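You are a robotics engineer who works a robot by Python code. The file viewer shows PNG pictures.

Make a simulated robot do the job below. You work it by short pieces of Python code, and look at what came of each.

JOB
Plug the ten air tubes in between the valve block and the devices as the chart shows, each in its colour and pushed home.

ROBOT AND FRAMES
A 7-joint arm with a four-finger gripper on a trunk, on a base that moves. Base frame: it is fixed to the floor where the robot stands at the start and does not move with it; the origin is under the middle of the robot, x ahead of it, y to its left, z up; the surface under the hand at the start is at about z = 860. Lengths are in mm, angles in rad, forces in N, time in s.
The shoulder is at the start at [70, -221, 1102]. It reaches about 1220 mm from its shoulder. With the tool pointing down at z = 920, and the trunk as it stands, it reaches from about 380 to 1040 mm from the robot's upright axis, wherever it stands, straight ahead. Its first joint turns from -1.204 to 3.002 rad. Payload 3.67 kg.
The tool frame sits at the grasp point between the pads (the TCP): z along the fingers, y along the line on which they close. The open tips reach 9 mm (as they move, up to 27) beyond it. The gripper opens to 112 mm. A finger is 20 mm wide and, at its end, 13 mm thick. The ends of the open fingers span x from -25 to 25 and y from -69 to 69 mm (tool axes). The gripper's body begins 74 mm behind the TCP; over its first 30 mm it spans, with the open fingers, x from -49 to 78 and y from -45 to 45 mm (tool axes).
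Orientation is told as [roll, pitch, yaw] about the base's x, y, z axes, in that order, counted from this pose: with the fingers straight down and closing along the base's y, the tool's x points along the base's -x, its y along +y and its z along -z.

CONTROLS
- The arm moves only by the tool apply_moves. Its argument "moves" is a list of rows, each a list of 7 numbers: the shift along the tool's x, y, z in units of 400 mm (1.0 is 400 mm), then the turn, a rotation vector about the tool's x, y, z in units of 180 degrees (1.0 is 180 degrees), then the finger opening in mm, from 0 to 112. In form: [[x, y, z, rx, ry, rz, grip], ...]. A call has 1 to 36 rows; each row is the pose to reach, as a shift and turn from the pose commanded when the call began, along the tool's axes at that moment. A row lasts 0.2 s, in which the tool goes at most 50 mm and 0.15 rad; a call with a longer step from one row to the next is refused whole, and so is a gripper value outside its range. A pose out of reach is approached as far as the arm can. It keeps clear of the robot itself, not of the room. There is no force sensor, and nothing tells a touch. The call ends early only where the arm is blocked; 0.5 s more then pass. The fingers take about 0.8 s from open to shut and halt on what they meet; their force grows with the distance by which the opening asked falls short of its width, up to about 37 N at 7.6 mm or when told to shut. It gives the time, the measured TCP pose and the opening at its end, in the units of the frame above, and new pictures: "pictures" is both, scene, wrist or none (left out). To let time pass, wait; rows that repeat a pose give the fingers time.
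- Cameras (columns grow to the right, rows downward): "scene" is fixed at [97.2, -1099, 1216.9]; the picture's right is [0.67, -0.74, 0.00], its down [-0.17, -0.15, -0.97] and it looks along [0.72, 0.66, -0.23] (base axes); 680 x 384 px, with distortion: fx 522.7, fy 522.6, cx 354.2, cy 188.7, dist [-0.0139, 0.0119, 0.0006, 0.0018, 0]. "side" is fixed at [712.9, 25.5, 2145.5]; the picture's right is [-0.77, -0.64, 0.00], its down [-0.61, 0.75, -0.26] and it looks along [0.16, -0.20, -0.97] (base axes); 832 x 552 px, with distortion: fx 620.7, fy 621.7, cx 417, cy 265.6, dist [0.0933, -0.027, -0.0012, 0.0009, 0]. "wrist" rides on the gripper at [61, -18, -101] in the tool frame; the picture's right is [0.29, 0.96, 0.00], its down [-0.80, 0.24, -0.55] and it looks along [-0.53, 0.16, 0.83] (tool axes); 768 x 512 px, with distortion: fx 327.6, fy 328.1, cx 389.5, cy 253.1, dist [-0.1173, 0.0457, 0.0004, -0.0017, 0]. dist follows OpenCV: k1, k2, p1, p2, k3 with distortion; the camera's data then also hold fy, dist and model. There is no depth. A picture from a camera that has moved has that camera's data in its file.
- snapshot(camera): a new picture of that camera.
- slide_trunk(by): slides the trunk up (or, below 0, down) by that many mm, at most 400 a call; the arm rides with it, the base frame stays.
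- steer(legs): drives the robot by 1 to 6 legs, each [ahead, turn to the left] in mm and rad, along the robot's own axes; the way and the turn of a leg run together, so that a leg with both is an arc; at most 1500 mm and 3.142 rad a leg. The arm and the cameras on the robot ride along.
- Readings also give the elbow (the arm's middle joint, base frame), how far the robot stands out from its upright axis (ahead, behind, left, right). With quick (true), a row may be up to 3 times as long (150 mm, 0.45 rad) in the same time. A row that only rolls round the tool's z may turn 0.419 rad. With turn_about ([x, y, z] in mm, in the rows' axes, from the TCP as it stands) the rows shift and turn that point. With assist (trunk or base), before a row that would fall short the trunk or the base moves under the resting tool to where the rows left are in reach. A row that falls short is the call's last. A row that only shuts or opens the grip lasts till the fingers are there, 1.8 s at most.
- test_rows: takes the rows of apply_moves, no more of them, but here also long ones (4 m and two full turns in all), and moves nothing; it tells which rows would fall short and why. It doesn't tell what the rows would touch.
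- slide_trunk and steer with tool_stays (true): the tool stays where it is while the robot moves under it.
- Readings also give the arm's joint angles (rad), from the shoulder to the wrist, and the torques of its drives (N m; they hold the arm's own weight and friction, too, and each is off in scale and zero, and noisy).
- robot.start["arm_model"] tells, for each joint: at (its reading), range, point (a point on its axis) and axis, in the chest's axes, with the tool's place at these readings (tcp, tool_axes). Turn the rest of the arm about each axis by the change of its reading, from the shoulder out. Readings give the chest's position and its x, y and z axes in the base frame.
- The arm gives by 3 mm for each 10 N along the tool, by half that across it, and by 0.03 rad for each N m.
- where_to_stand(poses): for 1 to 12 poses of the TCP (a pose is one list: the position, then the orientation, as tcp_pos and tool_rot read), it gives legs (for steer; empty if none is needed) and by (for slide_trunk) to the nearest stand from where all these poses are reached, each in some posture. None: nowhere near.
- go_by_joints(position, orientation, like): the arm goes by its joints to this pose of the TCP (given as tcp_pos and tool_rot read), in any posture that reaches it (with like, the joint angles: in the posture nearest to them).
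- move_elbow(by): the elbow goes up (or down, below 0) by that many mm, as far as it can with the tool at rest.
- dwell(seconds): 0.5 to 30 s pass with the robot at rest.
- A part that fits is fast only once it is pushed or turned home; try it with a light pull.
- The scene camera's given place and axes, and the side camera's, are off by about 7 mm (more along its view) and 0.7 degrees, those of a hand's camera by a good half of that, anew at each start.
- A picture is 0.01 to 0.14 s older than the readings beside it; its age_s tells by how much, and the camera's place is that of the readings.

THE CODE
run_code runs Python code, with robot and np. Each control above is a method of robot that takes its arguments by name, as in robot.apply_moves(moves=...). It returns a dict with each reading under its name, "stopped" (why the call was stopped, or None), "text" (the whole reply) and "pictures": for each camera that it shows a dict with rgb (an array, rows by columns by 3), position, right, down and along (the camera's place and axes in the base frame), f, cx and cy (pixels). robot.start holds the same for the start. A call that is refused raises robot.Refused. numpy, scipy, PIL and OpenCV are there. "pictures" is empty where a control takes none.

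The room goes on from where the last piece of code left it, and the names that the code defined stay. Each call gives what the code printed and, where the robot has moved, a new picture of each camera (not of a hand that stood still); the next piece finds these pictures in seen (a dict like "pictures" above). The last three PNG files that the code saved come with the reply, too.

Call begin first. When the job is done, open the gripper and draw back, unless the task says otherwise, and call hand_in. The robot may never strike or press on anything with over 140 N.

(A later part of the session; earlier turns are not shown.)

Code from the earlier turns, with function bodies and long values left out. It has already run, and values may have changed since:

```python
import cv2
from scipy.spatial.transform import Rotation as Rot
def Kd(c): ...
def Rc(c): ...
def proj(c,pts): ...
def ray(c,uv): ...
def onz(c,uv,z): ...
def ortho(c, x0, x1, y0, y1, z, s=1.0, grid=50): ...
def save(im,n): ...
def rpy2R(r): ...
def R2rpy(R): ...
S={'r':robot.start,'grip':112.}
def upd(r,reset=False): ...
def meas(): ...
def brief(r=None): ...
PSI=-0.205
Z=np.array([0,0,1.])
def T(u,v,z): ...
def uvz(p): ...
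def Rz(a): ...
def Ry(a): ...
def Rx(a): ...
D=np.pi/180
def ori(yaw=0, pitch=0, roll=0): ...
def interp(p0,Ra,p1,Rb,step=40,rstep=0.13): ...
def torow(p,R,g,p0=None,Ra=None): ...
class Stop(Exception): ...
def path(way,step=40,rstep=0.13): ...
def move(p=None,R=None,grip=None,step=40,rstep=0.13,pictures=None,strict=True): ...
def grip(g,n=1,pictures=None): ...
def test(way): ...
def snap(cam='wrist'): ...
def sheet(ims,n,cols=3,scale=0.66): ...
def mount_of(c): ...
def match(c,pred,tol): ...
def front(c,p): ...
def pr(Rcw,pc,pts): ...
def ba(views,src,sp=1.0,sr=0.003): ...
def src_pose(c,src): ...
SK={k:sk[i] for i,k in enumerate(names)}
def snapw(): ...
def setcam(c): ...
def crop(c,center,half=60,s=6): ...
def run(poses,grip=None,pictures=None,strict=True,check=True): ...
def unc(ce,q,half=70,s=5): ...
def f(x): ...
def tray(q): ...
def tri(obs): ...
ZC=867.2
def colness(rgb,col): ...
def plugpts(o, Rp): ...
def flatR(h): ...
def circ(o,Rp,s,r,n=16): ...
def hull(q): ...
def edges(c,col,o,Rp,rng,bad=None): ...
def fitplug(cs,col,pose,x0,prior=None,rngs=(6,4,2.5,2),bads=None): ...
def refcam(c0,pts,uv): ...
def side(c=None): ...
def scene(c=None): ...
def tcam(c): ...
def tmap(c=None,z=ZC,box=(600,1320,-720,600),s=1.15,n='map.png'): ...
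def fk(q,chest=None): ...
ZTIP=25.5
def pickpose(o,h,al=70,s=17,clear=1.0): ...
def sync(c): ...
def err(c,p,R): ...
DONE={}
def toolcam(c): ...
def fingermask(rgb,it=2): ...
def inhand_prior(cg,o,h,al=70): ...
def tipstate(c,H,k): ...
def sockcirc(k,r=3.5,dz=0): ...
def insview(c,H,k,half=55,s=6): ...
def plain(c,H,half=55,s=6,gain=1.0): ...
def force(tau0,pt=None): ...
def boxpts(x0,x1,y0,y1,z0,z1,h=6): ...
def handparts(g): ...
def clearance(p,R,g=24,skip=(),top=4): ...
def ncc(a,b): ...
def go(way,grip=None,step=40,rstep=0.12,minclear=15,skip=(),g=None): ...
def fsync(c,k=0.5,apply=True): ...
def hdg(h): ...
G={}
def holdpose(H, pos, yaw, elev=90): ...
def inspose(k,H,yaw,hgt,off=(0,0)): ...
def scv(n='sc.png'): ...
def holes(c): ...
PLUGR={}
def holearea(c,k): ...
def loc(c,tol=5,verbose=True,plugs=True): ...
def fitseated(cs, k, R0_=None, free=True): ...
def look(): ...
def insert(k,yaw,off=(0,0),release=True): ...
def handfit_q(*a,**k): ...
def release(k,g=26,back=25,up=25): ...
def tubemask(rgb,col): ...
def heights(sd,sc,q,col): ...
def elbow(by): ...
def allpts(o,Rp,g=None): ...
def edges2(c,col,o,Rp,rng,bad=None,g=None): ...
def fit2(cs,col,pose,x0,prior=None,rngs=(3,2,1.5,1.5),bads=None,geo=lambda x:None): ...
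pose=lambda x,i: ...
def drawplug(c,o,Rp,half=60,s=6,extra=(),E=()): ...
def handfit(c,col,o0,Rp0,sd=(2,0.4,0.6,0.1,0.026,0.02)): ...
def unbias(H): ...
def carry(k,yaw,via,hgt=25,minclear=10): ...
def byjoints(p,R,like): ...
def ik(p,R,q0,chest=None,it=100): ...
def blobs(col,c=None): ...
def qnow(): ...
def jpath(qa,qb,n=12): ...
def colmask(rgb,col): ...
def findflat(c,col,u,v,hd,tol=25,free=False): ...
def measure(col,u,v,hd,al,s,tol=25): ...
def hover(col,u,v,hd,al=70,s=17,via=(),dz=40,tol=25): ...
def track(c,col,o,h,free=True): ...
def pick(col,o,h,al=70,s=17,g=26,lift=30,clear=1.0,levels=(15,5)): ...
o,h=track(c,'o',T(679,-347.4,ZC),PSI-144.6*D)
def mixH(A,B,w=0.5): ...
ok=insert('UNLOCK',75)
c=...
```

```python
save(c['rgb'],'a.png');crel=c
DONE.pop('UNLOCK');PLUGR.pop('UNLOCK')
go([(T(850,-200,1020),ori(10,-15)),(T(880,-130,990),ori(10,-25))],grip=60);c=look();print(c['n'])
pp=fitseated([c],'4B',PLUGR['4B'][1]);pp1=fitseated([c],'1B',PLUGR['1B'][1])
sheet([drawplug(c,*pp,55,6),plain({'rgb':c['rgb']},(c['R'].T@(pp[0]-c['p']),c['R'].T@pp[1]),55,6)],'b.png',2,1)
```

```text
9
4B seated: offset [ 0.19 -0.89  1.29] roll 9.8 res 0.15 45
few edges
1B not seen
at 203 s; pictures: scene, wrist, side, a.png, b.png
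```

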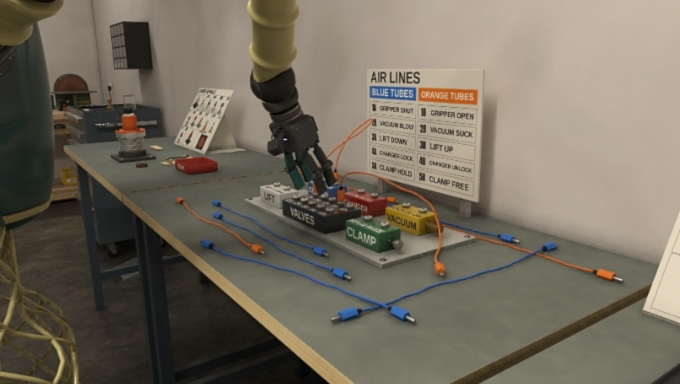

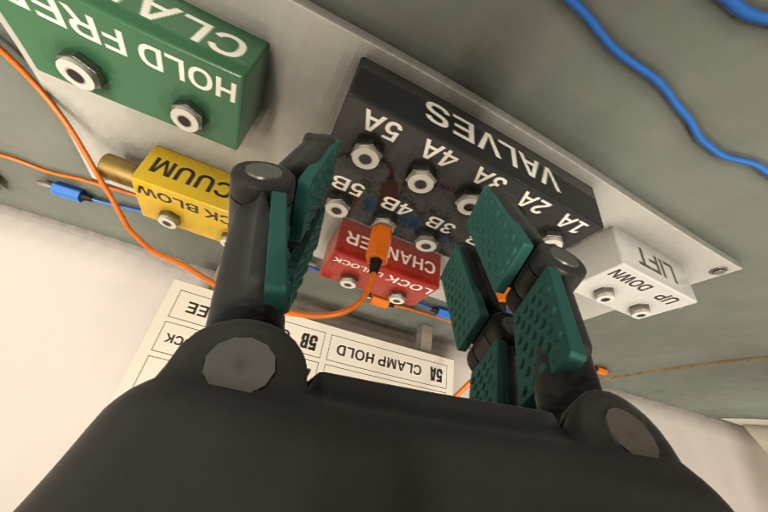

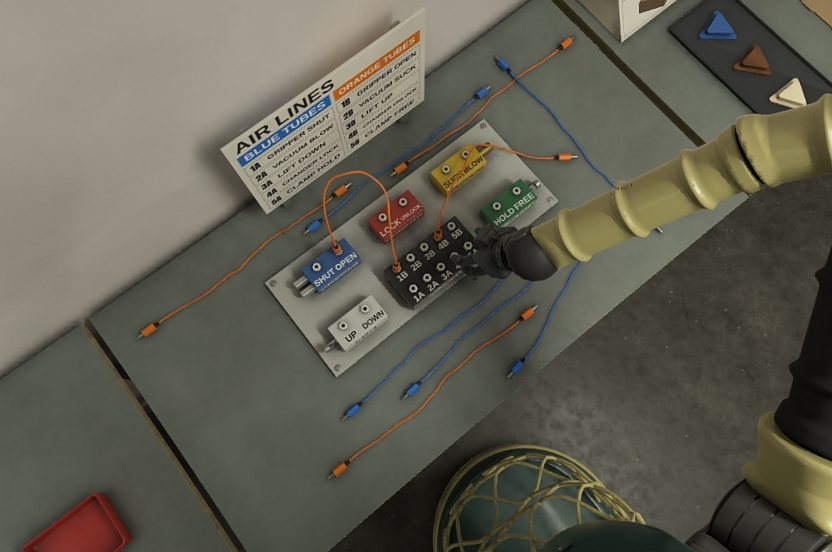

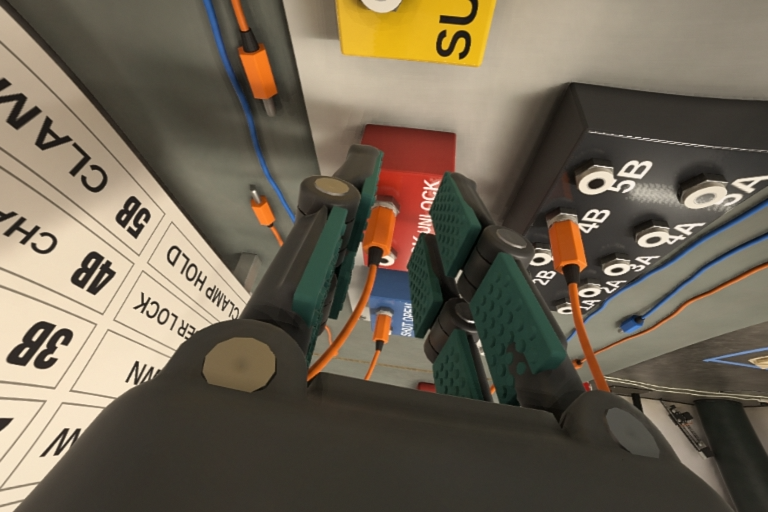

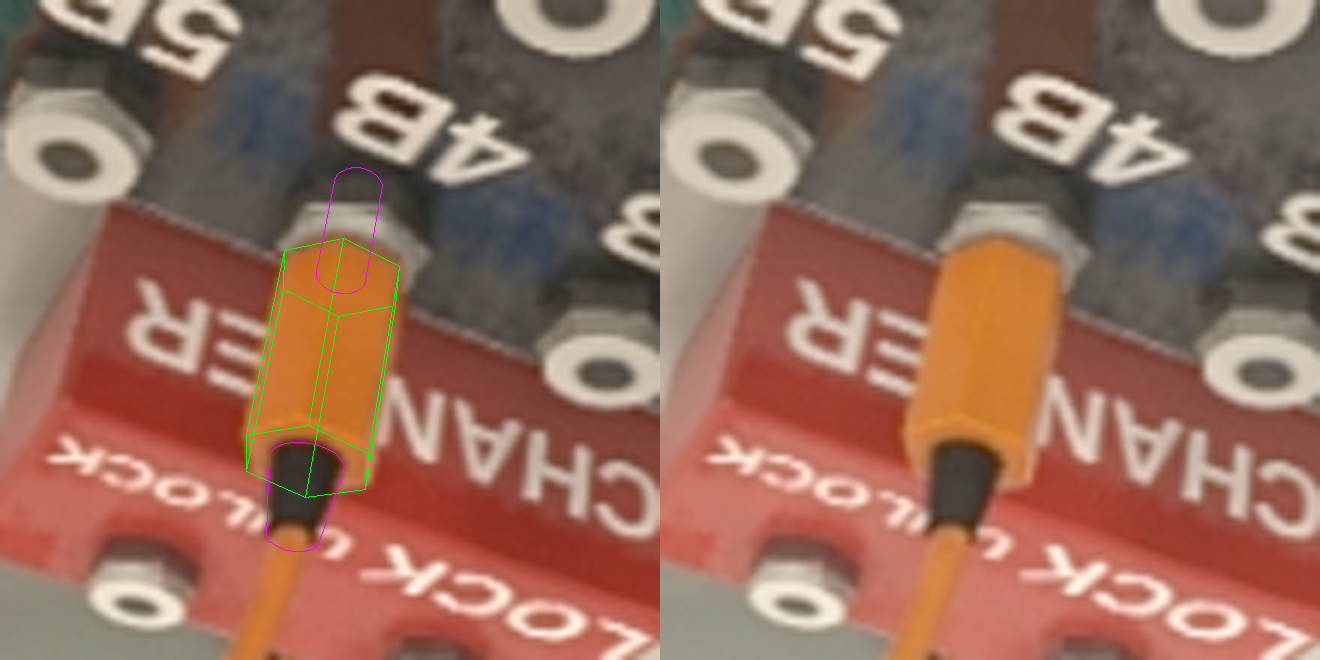

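```python
def nomH(al=65,s=17.5,up=5.9):
    a=(90-al)*D;d=np.array([np.sin(a),0,np.cos(a)]);l=np.array([0,-1.,0]);t=np.cross(d,l)
    return np.array([-25,0,ZTIP])+s*d+up*t,np.c_[d,l,t]
def fitstand(cs,k,R0_,show=True):
    # seated plug with gap and tilt free
    a0=np.arctan2(R0_[1,1],R0_[0,1])
    def pose(x,i=0):
        a=x[3];Rp=Rot.from_rotvec([x[4],x[5],0]).as_matrix()@np.c_[-Z,[np.cos(a),np.sin(a),0],np.cross(-Z,[np.cos(a),np.sin(a),0])]
        return SK[k]+x[:3],Rp
    x,e,n,E=fit2(cs,DONE[k],pose,[0,0,0,a0,0,0],lambda x:np.r_[x[:2]/0.2,x[2]/3,(x[3]-a0)/0.5,x[4:]/0.03],rngs=(4,3,2,1.5),bads=[fingermask(c['rgb'],1) for c in cs]);G['E']=E[0]
    print(k,'offset',uvz(x[:3]).round(2),'roll',round(x[3]/D%60,1),'tilt',(x[4:]/D).round(1),'res',round(e,2),n)
    return pose(x)
fitstand([c],'4B',pp[1]);fitstand([crel],'4B',PLUGR['4B'][1])
PLUGR.pop('4B')
def repush(k,yaw,col,al=65):
    H=nomH(al,16);G.update(H=H,H0=H,col=col);p,R=inspose(k,H,yaw,-15.5);x=R[:,0].copy();x[2]=0;x/=np.linalg.norm(x)
    print(clearance(p,R,26,skip=[k],top=3))
    move(p+25*x+25*Z,R,grip=26,step=20);c=look();fsync(c,0.7)
    move(p,R,step=8);c=look();fsync(c,0.6);move(p,R);c=look();print('at',tipstate(c,H,k));tau0=np.array(S['r']['joint torques'])
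    ims=[plain(c,H,45,5)];grip(0);print('w',S['r']['gripper_width'])
    for dz in(0,-4,-8,2,-0.5):
        move(p+dz*Z,R,step=2,strict=False);c=look();print(dz,tipstate(c,H,k)[0].round(2),force(tau0),S['r']['gripper_width']);ims.append(plain(c,H,45,5))
    G['Rw']=c['R']@H[1];sheet(ims,'a.png',3,1)
repush('4B',0,'o')
```

```text
4B offset [ 0.23 -0.57  1.41] roll 9.9 tilt [ 1.2 -1.8] res 0.21 86
4B offset [-0.05 -0.04  0.83] roll 17.3 tilt [2. 0.] res 0.17 124
[(3.5, 'finger', 'valve'), (4.4, 'finger', '3A'), (4.4, 'finger', '5A')]
at (array([  0.15936737,  -0.24234373, -16.29372851]), array([ 0.22, -0.03]))
w 16.0
0 [  0.06  -0.31 -16.05] [ 0.6  0.6 -1.4] 16.0
-4 [  0.1   -0.3  -16.07] [-2.4 -2.3  9.1] 16.0
-8 [  0.24  -0.23 -17.22] [-3.7 -5.  12.1] 16.0
2 [  0.12  -0.24 -17.12] [ -0.9  -1.  -10.2] 16.0
-0.5 [  0.18  -0.21 -17.03] [ 0.1 -1.  -2.5] 16.0
at 212 s; pictures: scene, wrist, side, a.png
```

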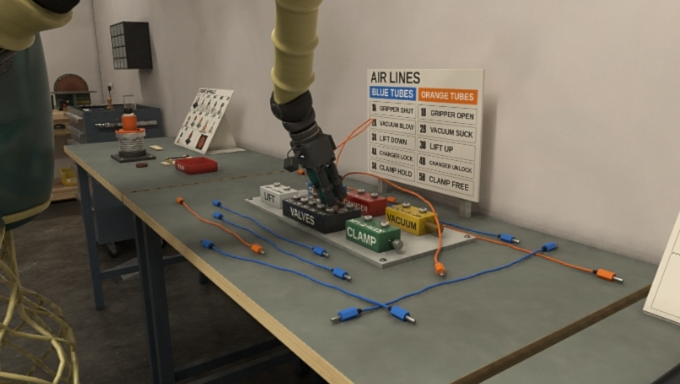

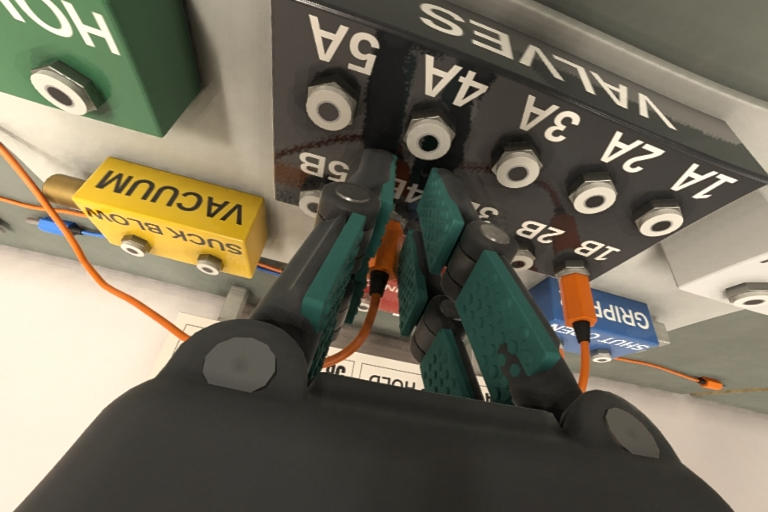

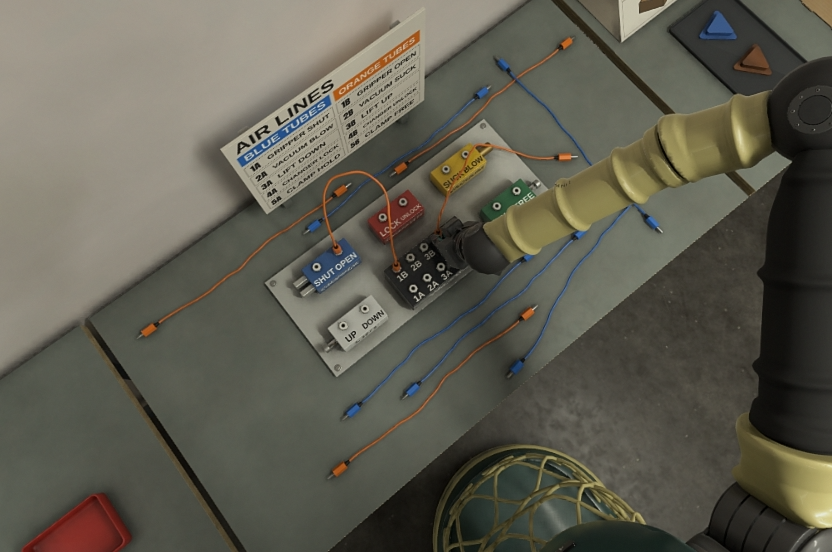

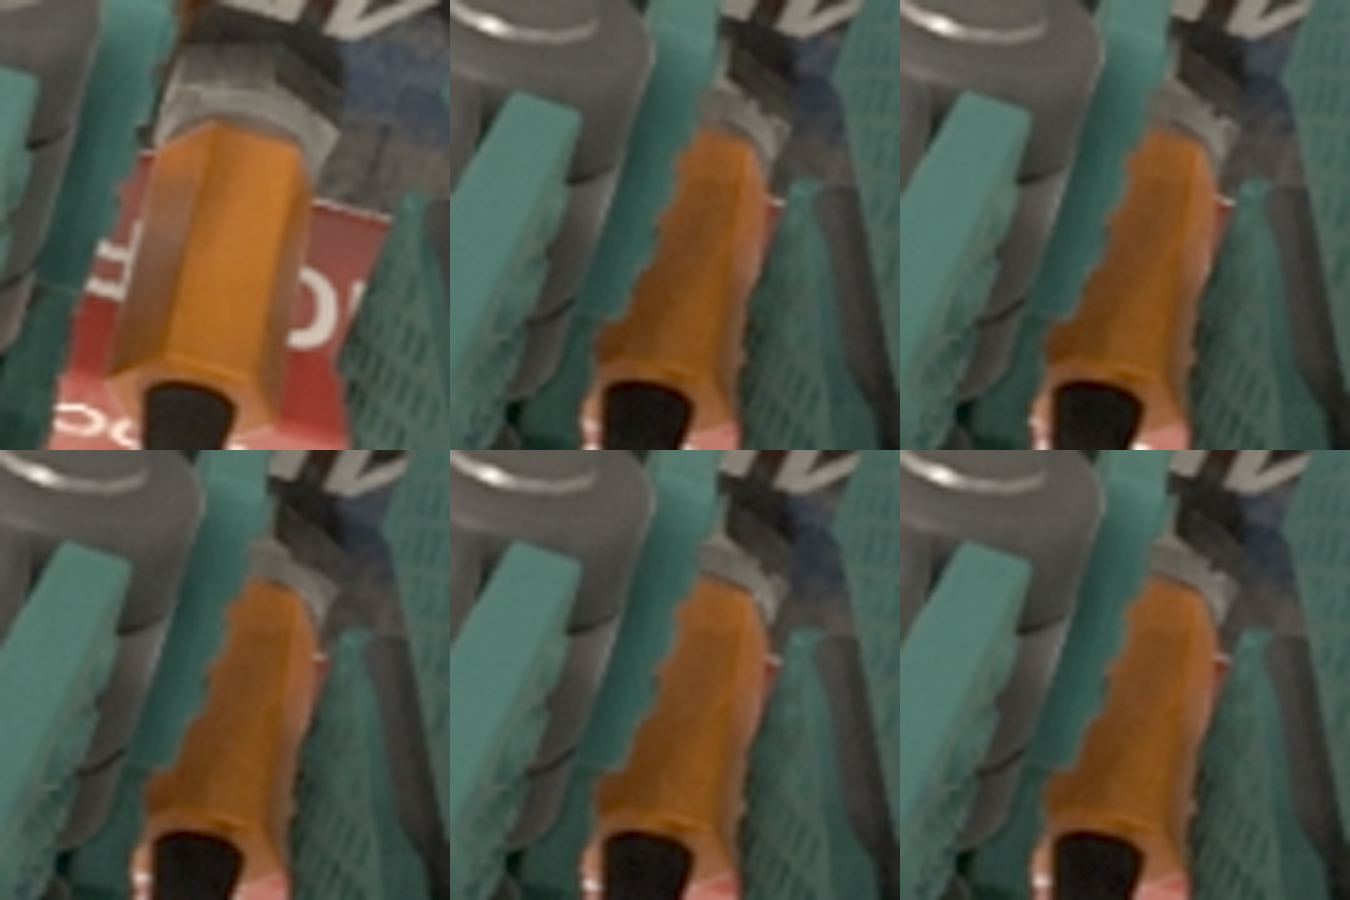

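```python
def release(k,g=26,back=25,up=25):
    grip(g);x=S['R'][:,0].copy();x[2]=0;x/=np.linalg.norm(x)
    move(S['p']+x*back+up*Z,step=10);PLUGR.pop(k,None);c=look()
    pp=fitstand([c],k,G['Rw']);G['seat']=drawplug(c,*pp,55,6,E=G['E'])
    a=np.arctan2(pp[1][1,1],pp[1][0,1]);PLUGR[k]=(SK[k].copy(),np.c_[-Z,[np.cos(a),np.sin(a),0],np.cross(-Z,[np.cos(a),np.sin(a),0])])
    G['x']=x;return c
def both(s=2.2):
    a=side()['rgb'][70:340,270:600];b=scene()['rgb'][30:300,230:500]
    return cv2.resize(np.hstack([a,b]),None,fx=s,fy=s,interpolation=cv2.INTER_CUBIC)
c=release('4B')
Rf=ori(35,10)
go([(S['p']+G['x']*40+90*Z,None),(T(1000,-170,1110),Rf),(T(1110,-125,1090),Rf)],grip=0)
ims=[both()]
for uv in[(1040,0),(975,100)]:
    go([(T(*uv,1090),Rf)],step=15);ims.append(both())
sheet(ims,'a.png',1,0.8)
```

```text
4B offset [ 0.15 -0.13  0.39] roll 17.5 tilt [ 0.3 -0.9] res 0.2 92
at 222 s; pictures: scene, wrist, side, a.png
```

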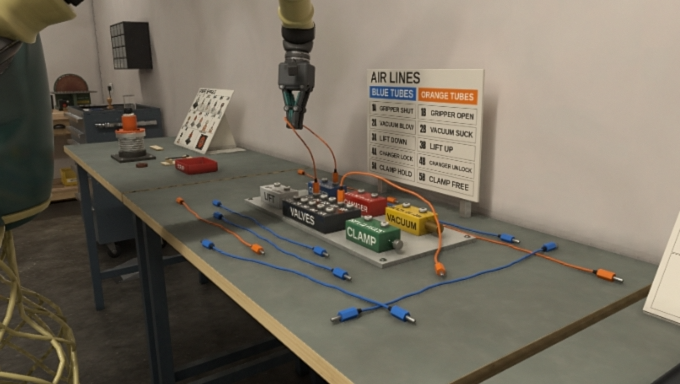

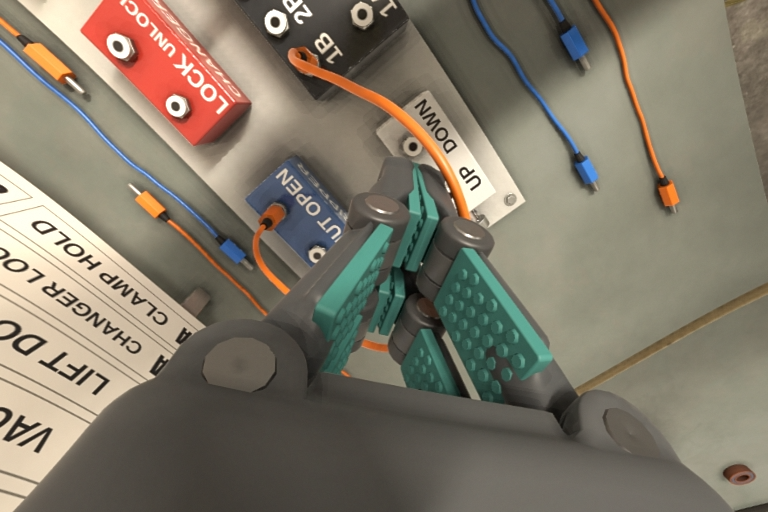

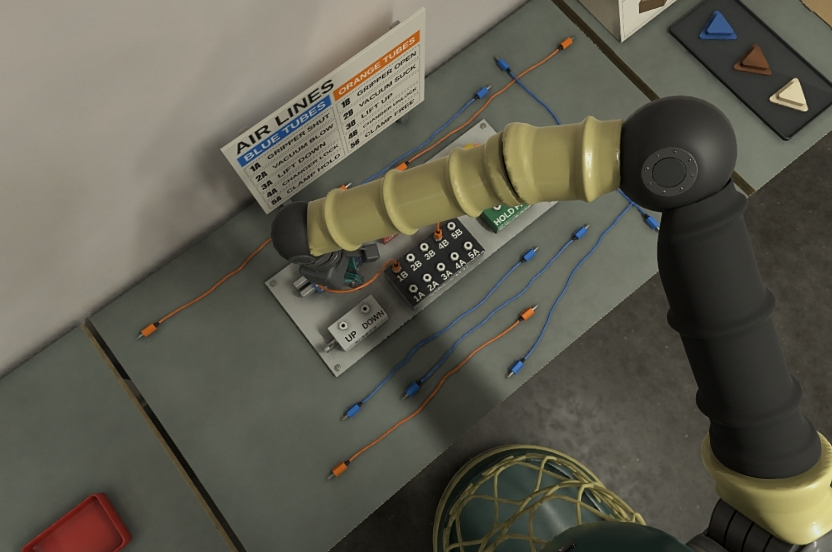

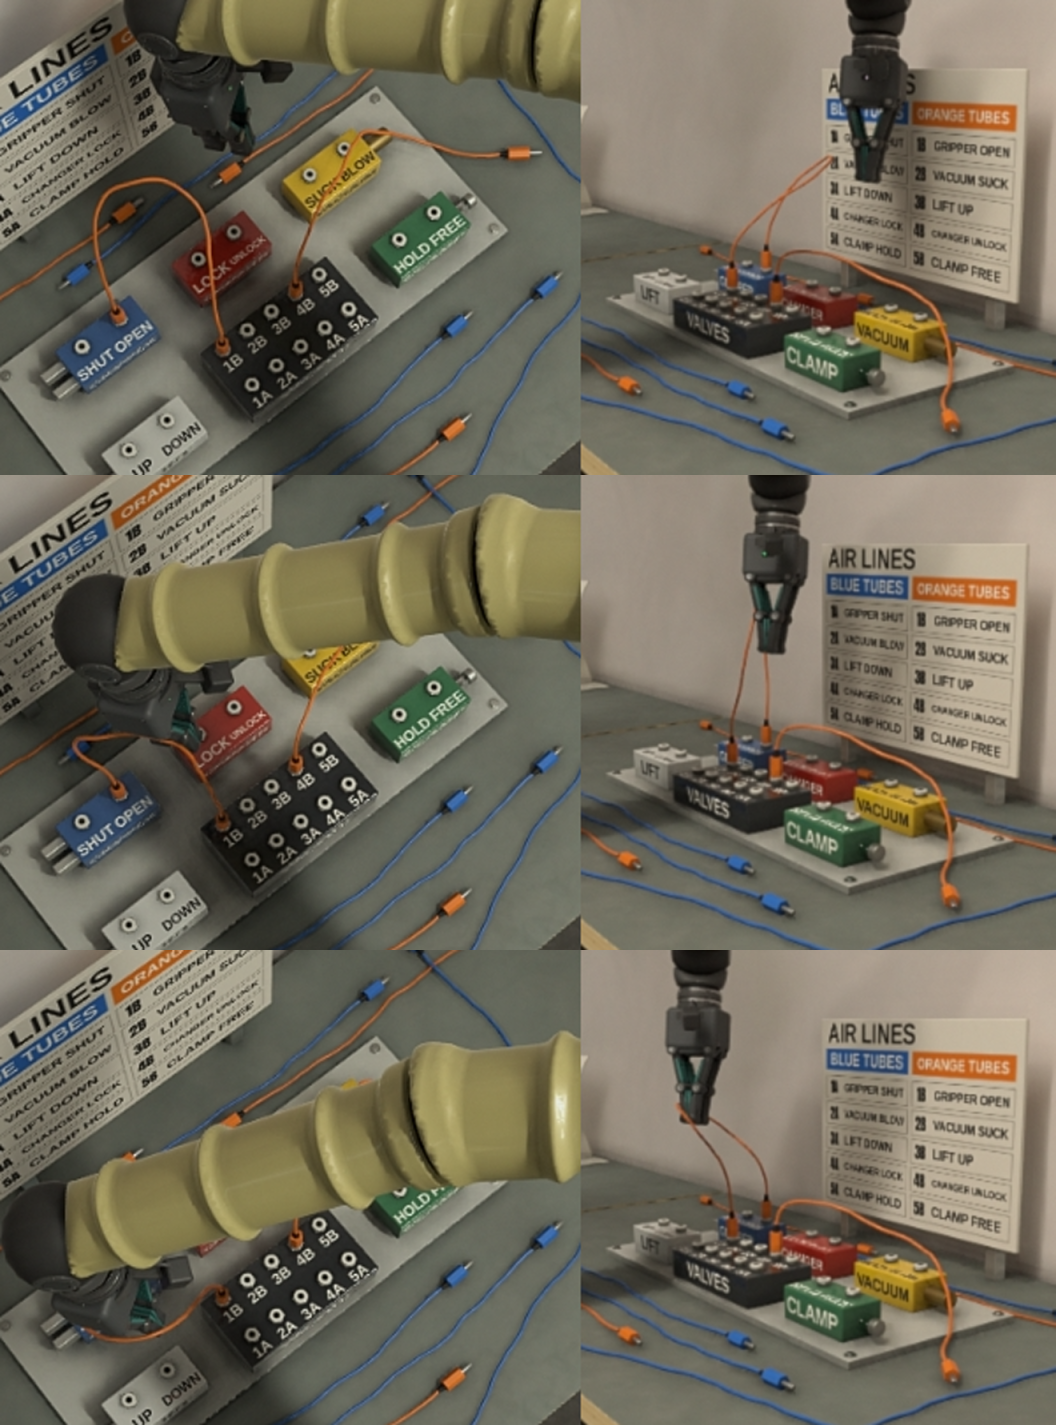

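```python
go([(T(985,85,1120),Rf),(T(985,85,1200),Rf)],step=20);ims=[both()]
go([(T(900,-380,1180),ori(30,0))]);ims.append(both());sheet(ims,'a.png',1,1)
```

```text
at 227 s; pictures: scene, wrist, side, a.png
```

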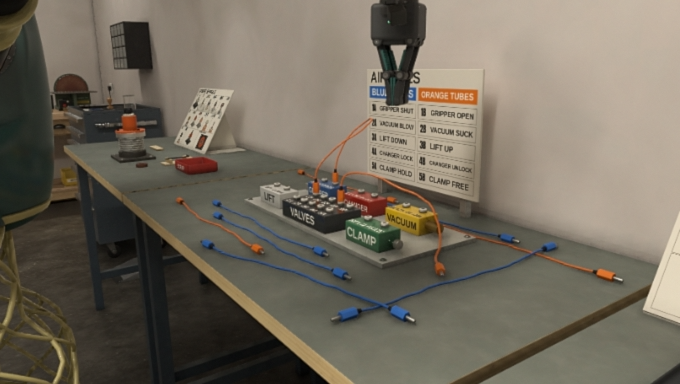

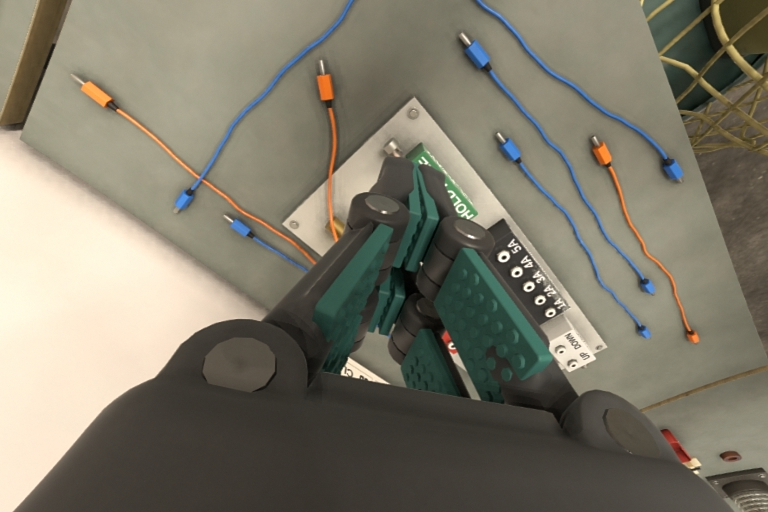

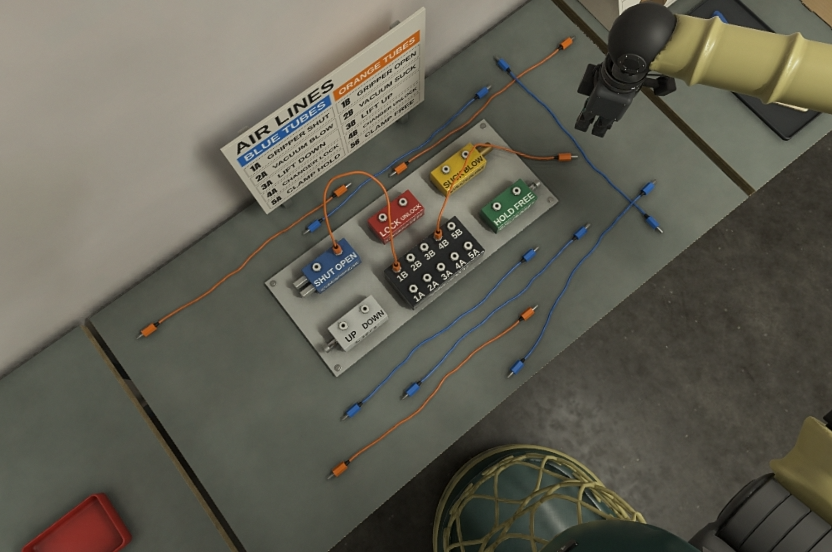

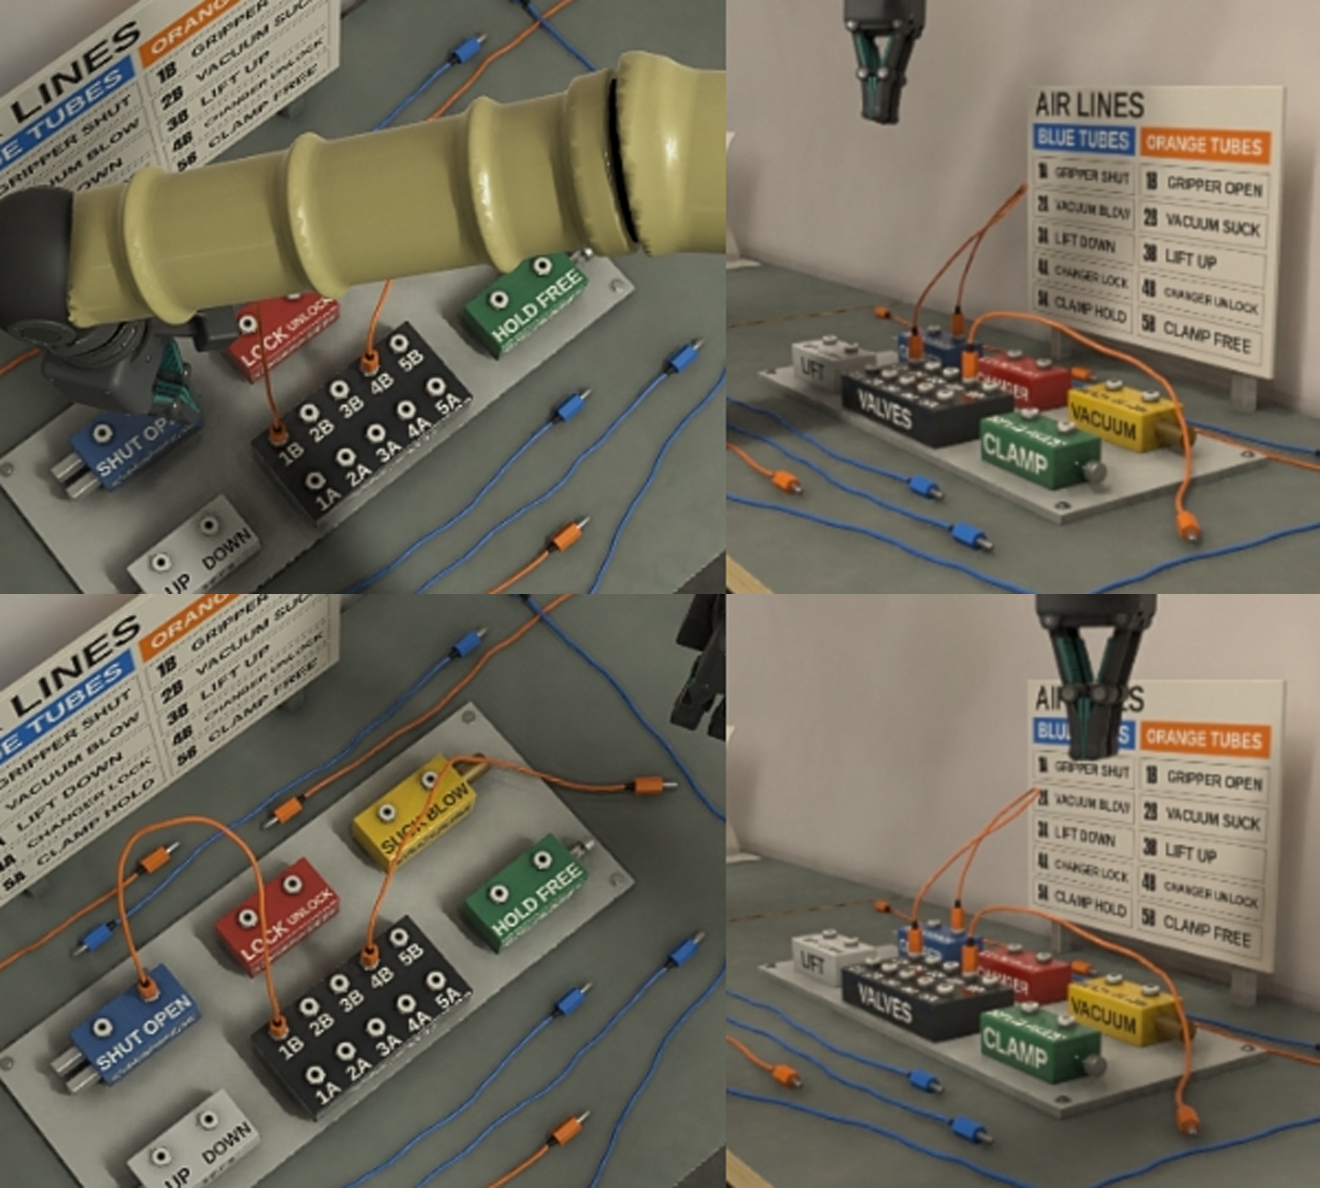

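```python
o,h=hover('o',738,327,88,65,17.5,via=[(T(790,-150,1150),ori(0,0)),(T(780,150,1100),ori(-60,20))])
```

```text
t 233.2 tcp [783.6, 154.3, 934.8] rot [-0.008, 1.136, -1.817] g 43.7 q [1.628, 0.445, 0.935, 2.178, -0.604, 0.26, 1.974] stopped None
elbow [ 793. -298. 1277.]
plug front [737.9 340.5 867.2] heading 88.9 res 0.08 124
  free fit: shift [ 0.1  0.4 -0.7] yaw,pitch,roll [ 0.  -0.5 -1.1] res 0.08
clear [(19.3, 'knuckle', 'table'), (25.9, 'body', 'table'), (59.6, 'flange', 'table')]
at 233 s; pictures: scene, wrist, side, a.png
```

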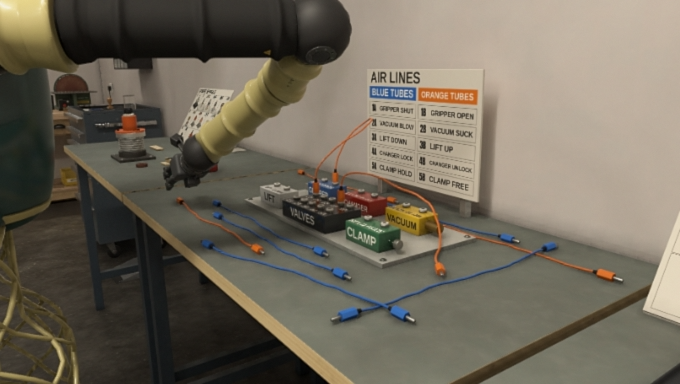

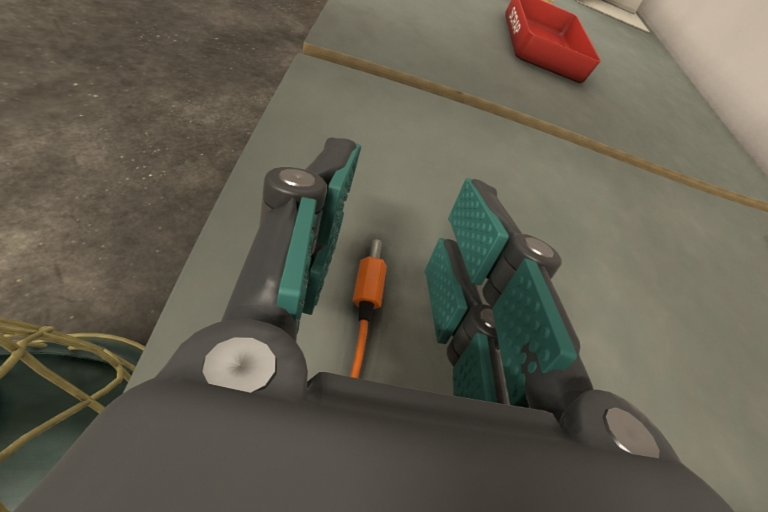

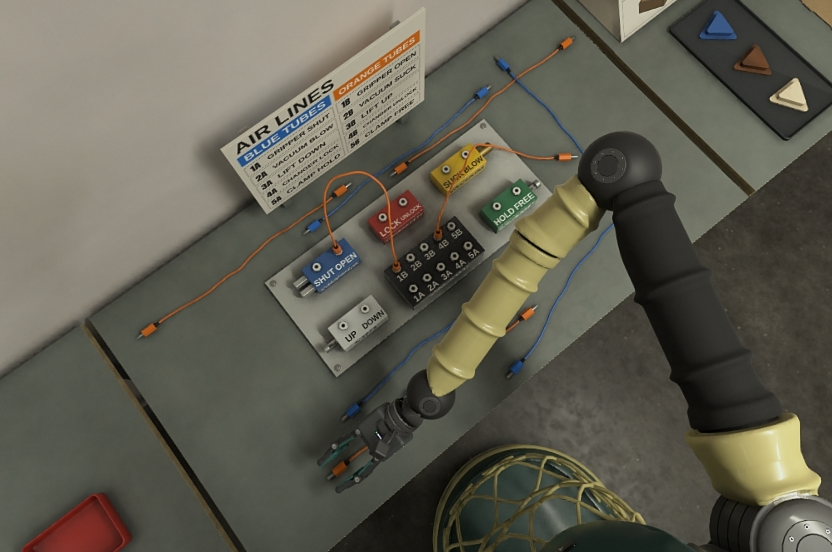

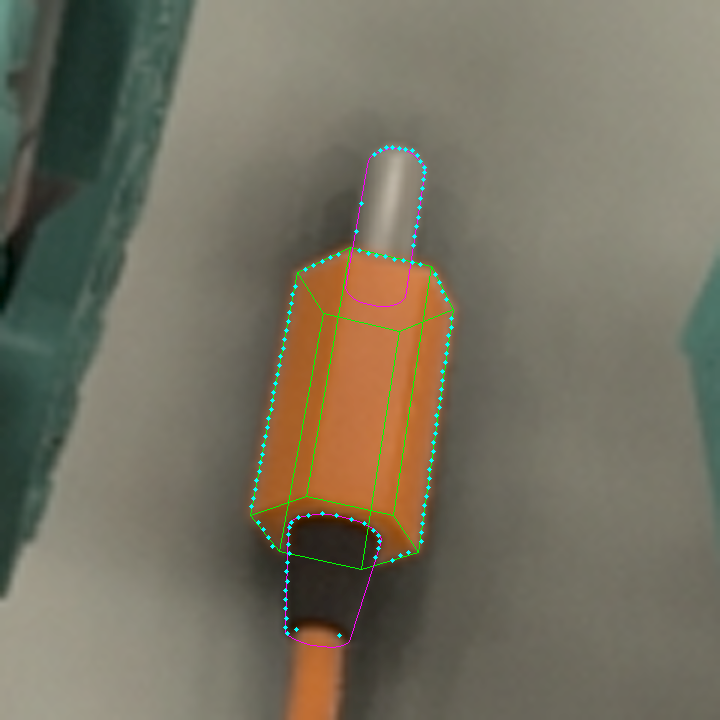

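```python
pick('o',o,h,65,17.5)
G['H']=mixH(G['H'],G['H0'],0.5)
c=carry('UP',-20,[(790,290,960,-90,50),(880,200,980,-60,90),(935,160,975,-25,90)])
```

```text
plug front [738.8 339.5 867.2] heading 89.0 res 0.11 n 133 | free dz -1.3 ypr [ 0.  -0.3 -1.6] res 0.10
 err (array([ 0.62,  0.24, -0.98]), array([-0.0009,  0.0041,  0.0044]))
plug front [738.  340.3 867.2] heading 89.1 res 0.10 n 138 | free dz -0.7 ypr [ 0.  -0.2 -2.1] res 0.10
 err (array([-0.08,  0.1 ,  0.41]), array([0.0002, 0.0036, 0.0046]))
 err (array([-0.15,  0.03,  0.79]), array([ 0.0008, -0.0049, -0.0077])) F [ 1.1  0.  -0.1]
plug front [738.3 340.1 867.2] heading 88.9 res 0.17 n 141 | free dz -1.5 ypr [ 0.  -0.5 -1.7] res 0.11
width 16.1
width 16.1
hand: shift [-0.07 -0.22 -0.53] turn deg [1.1 0.4 0.5] res 0.16 89 tip [-6.81 -0.11 53.55]
final clear [(4.4, 'finger', 'lift'), (12.4, 'finger', 'liftrod'), (29.6, 'finger', 'DOWN')]
t 244.7 tcp [932.0, -29.9, 990.5] rot [0.009, -0.435, -0.562] g 16.1 q [2.169, 0.122, 0.759, 2.005, 1.442, 0.92, -0.965] stopped None
elbow [ 755. -140. 1534.]
(array([ 0.30983521, -4.25764296, 25.89272831]), array([0.35, 0.07])) 6
hand: shift [-0.04 -0.2  -0.56] turn deg [ 2.6 -0.1  0.2] res 0.17 87 tip [-6.54  0.1  53.45]
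was [-6.34 -0.08 53.24]
at 245 s; pictures: scene, wrist, side, a.png, sc.png, b.png
```

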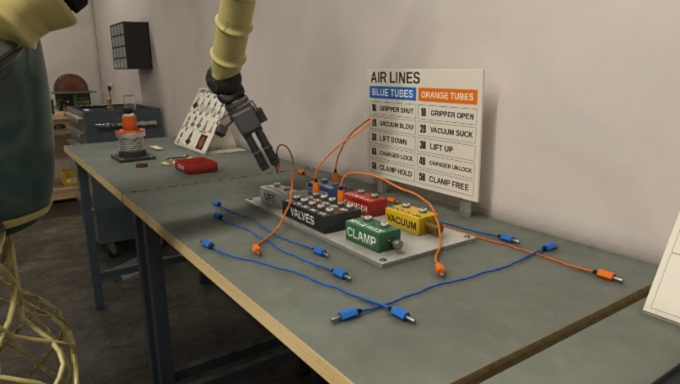

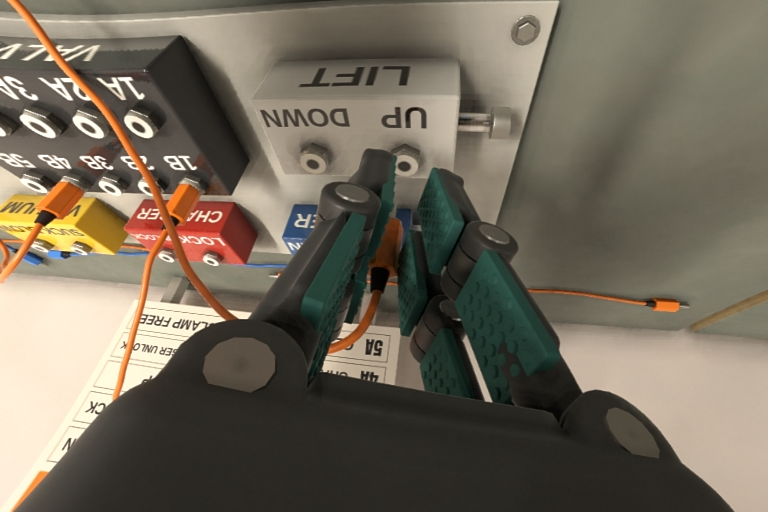

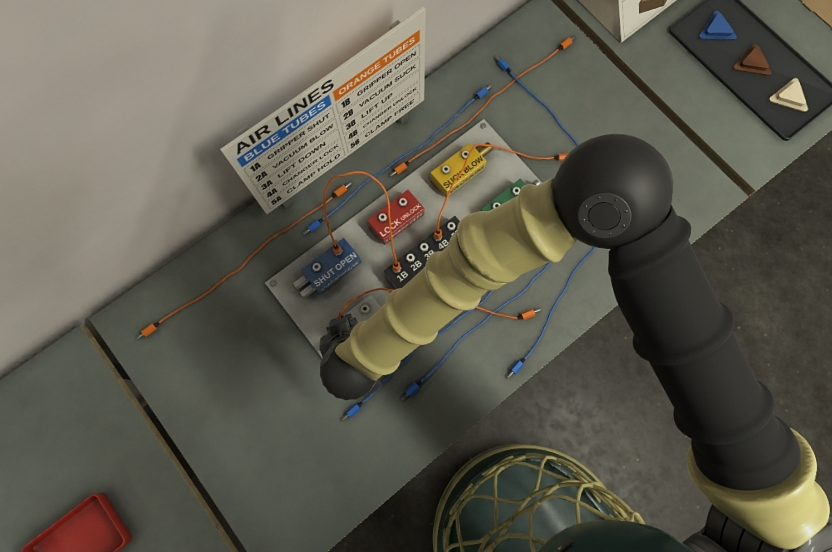

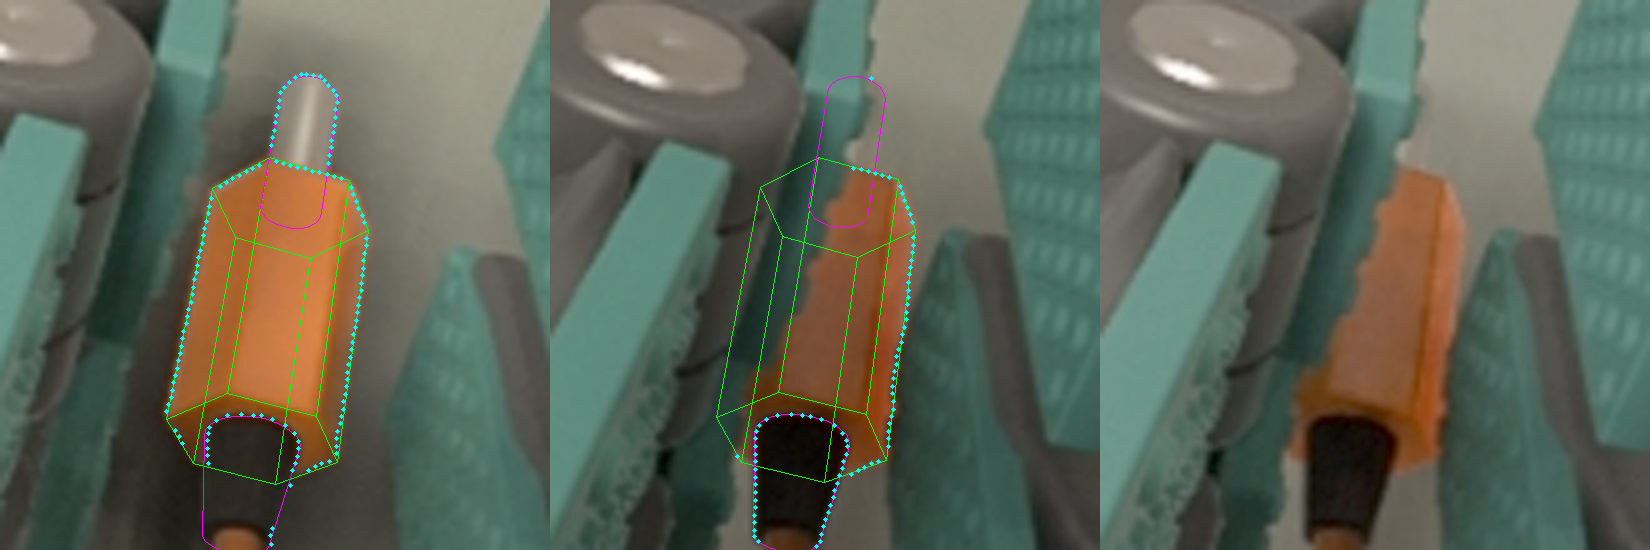

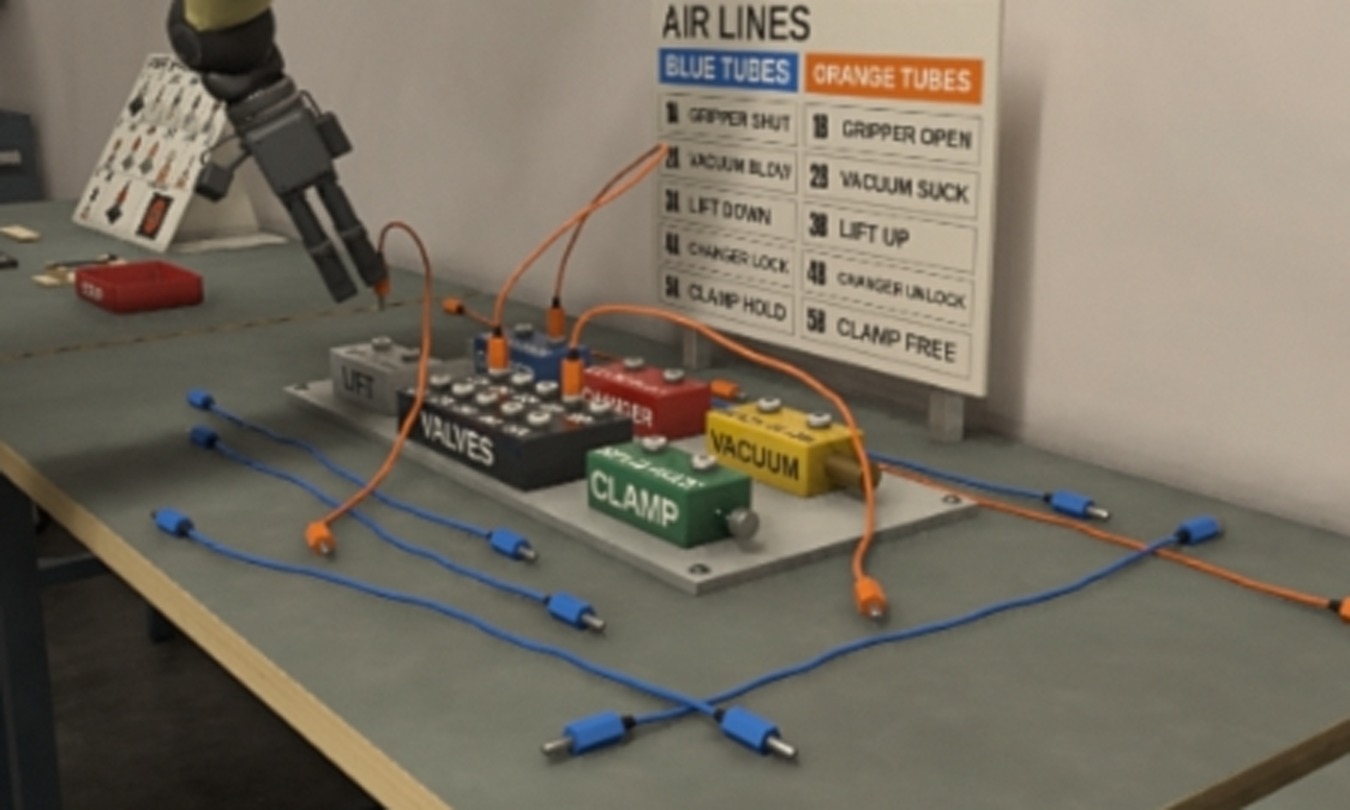

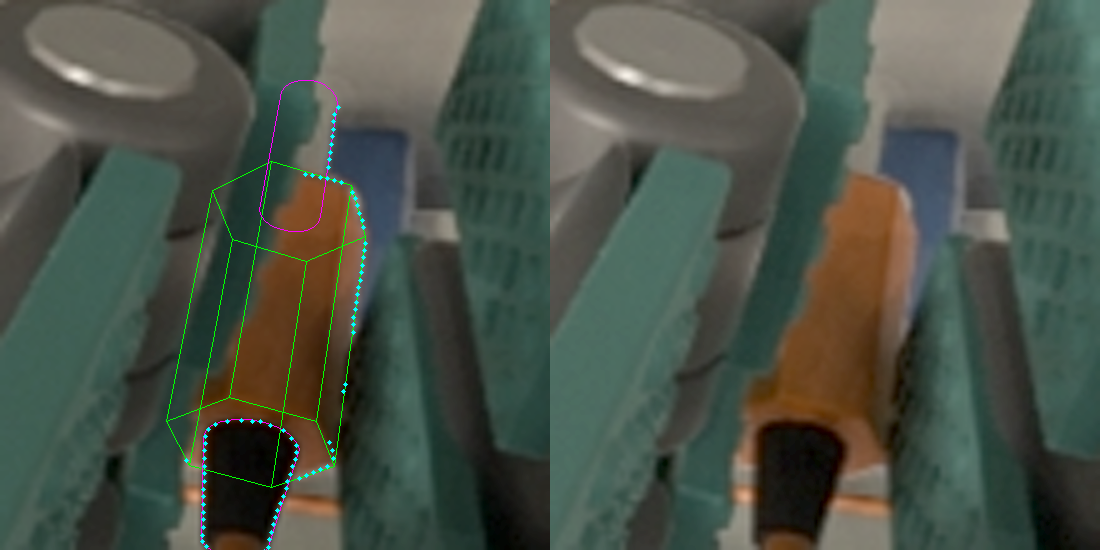

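```python
def insert(k,yaw,off=(0,0),start=4):
    H=G['H'];col=G['col'];ims=[]
    c=look();fsync(c,0.7)
    p,R=inspose(k,H,yaw,0,off)
    for i in range(5):
        move(p+[0,0,start],R,step=8);c=look();ts=tipstate(c,H,k);print('above',ts[0].round(2),ts[1],c['n']);fsync(c,0.5)
        if i>0 and np.linalg.norm(ts[0][:2]-off)<0.7: break
    ims.append(plain(c,H,45,5));tau0=np.array(S['r']['joint torques'])
    def step(hg):
        move(p+[0,0,hg],R,step=2,strict=False);c=look();F=force(tau0);ts=tipstate(c,H,k)
        o,Rp=handfit_q(c,col,*H);ts2=tipstate(c,(o,Rp),k)
        print(hg,'tip',ts[0].round(2),'refit',ts2[0].round(2),'F',F,'w',S['r']['gripper_width'],'n',c['n']);ims.append(plain(c,H,45,5));G['c']=c
        return ts2[0][2],F[2],c
    try:
        d,F,c=step(-4)
        if d>-1.5 or F>9: print('NOT ENTERED');move(p+[0,0,5],R,step=3,strict=False);return False
        d,F,c=step(-9)
        if d>-5.5 or F>12: print('STUCK');return False
        d2,F,c=step(-24)
        if F<13: d2,F,c=step(-26)
        if d2>-15.2: print('NOT HOME');return False
        d3,F,c=step(-13.5)
        if d3>d2+1.2: print('PULLED UP');return False
        step(-23)
        move(p+[0,0,-17],R,step=2,strict=False)
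        DONE[k]=col;G['Rw']=c['R']@H[1];print(k,'HOME')
        return True
    finally: sheet(ims[-6:],'a.png',3,0.8)
def unflip():
    q=qnow()
    if q[5]<0 or abs(q[4])<0.5: return
    qa=q.copy();qa[5]=0.22;sg=np.sign(q[4]);qb=qa+[0,0,0,0,-sg*np.pi,-0.44,-np.sign(q[6])*np.pi]
    w=min(x[1] for x in jpath(q,qa,5)+jpath(qa,qb,9));print('unflip',w,qb.round(2))
    if w[0]<120: raise Stop()
    for qq in(qa,qb):
        p,R,_,_=fk(qq);byjoints(p,R,qq)
    fsync(look(),1)
ok=insert('UP',-20)
if ok:
    c=release('UP');go([(S['p']+G['x']*70+40*Z,None),(T(760,220,1130),ori(-20,0))]);unflip();tmap();blobs('o')
```

```text
above [0.73 0.13 3.43] [0.38 0.03] 5
above [0.34 0.26 4.16] [-0.44 -0.07] 5
-4 tip [ 0.12 -0.17 -3.55] refit [ 1.09 -0.22 -3.64] F [0.5 0.8 2. ] w 16.1 n 4
-9 tip [ 0.33 -0.12 -7.8 ] refit [ 1.12 -0.11 -7.92] F [-0.3  0.8  4. ] w 16.1 n 4
-24 tip [  0.34  -0.13 -16.58] refit [  0.98  -0.19 -16.59] F [-3.4  0.1 18.1] w 16.1 n 3
-13.5 tip [  0.02  -0.05 -16.46] refit [  0.71  -0.13 -16.47] F [ 2.   1.2 -8.1] w 16.1 n 4
-23 tip [  0.24  -0.1  -16.64] refit [  0.88  -0.17 -16.68] F [ 0.6 -1.4 13.9] w 16.1 n 3
UP HOME
UP offset [0.02 0.22 0.27] roll 59.1 tilt [-0.6 -1.4] res 0.16 124
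unflip (220.5, 'finger', 'UP') [ 2.24  0.27  1.11  2.1  -1.09 -0.22  1.91]
t 260.1 tcp [823.3, 226.1, 1207.0] rot [0.824, 0.251, -0.445] g 25.7 q [2.206, 0.286, 1.143, 2.103, 1.963, 0.258, -1.152] stopped None
elbow [ 727. -215. 1555.]
t 265.6 tcp [824.2, 227.0, 1204.0] rot [0.824, 0.25, -0.44] g 25.7 q [2.269, 0.251, 1.077, 2.103, -0.99, -0.187, 1.827] stopped None
elbow [ 715. -199. 1581.]
o [1198.  461.] axis 88 947
o [1193.  -23.] axis 91 1044
o [1152. -158.] axis 92 1064
o [1148. -643.] axis 98 1117
o [1074. -337.] axis 67 266
o [ 990. -131.] axis 179 177
o [ 980. -123.] axis 87 364
o [979.  -8.] axis 90 177
o [966. 151.] axis 113 189
o [954. 153.] axis 90 204
o [ 943. -452.] axis 56 1094
at 266 s; pictures: scene, wrist, side, a.png, map.png
```

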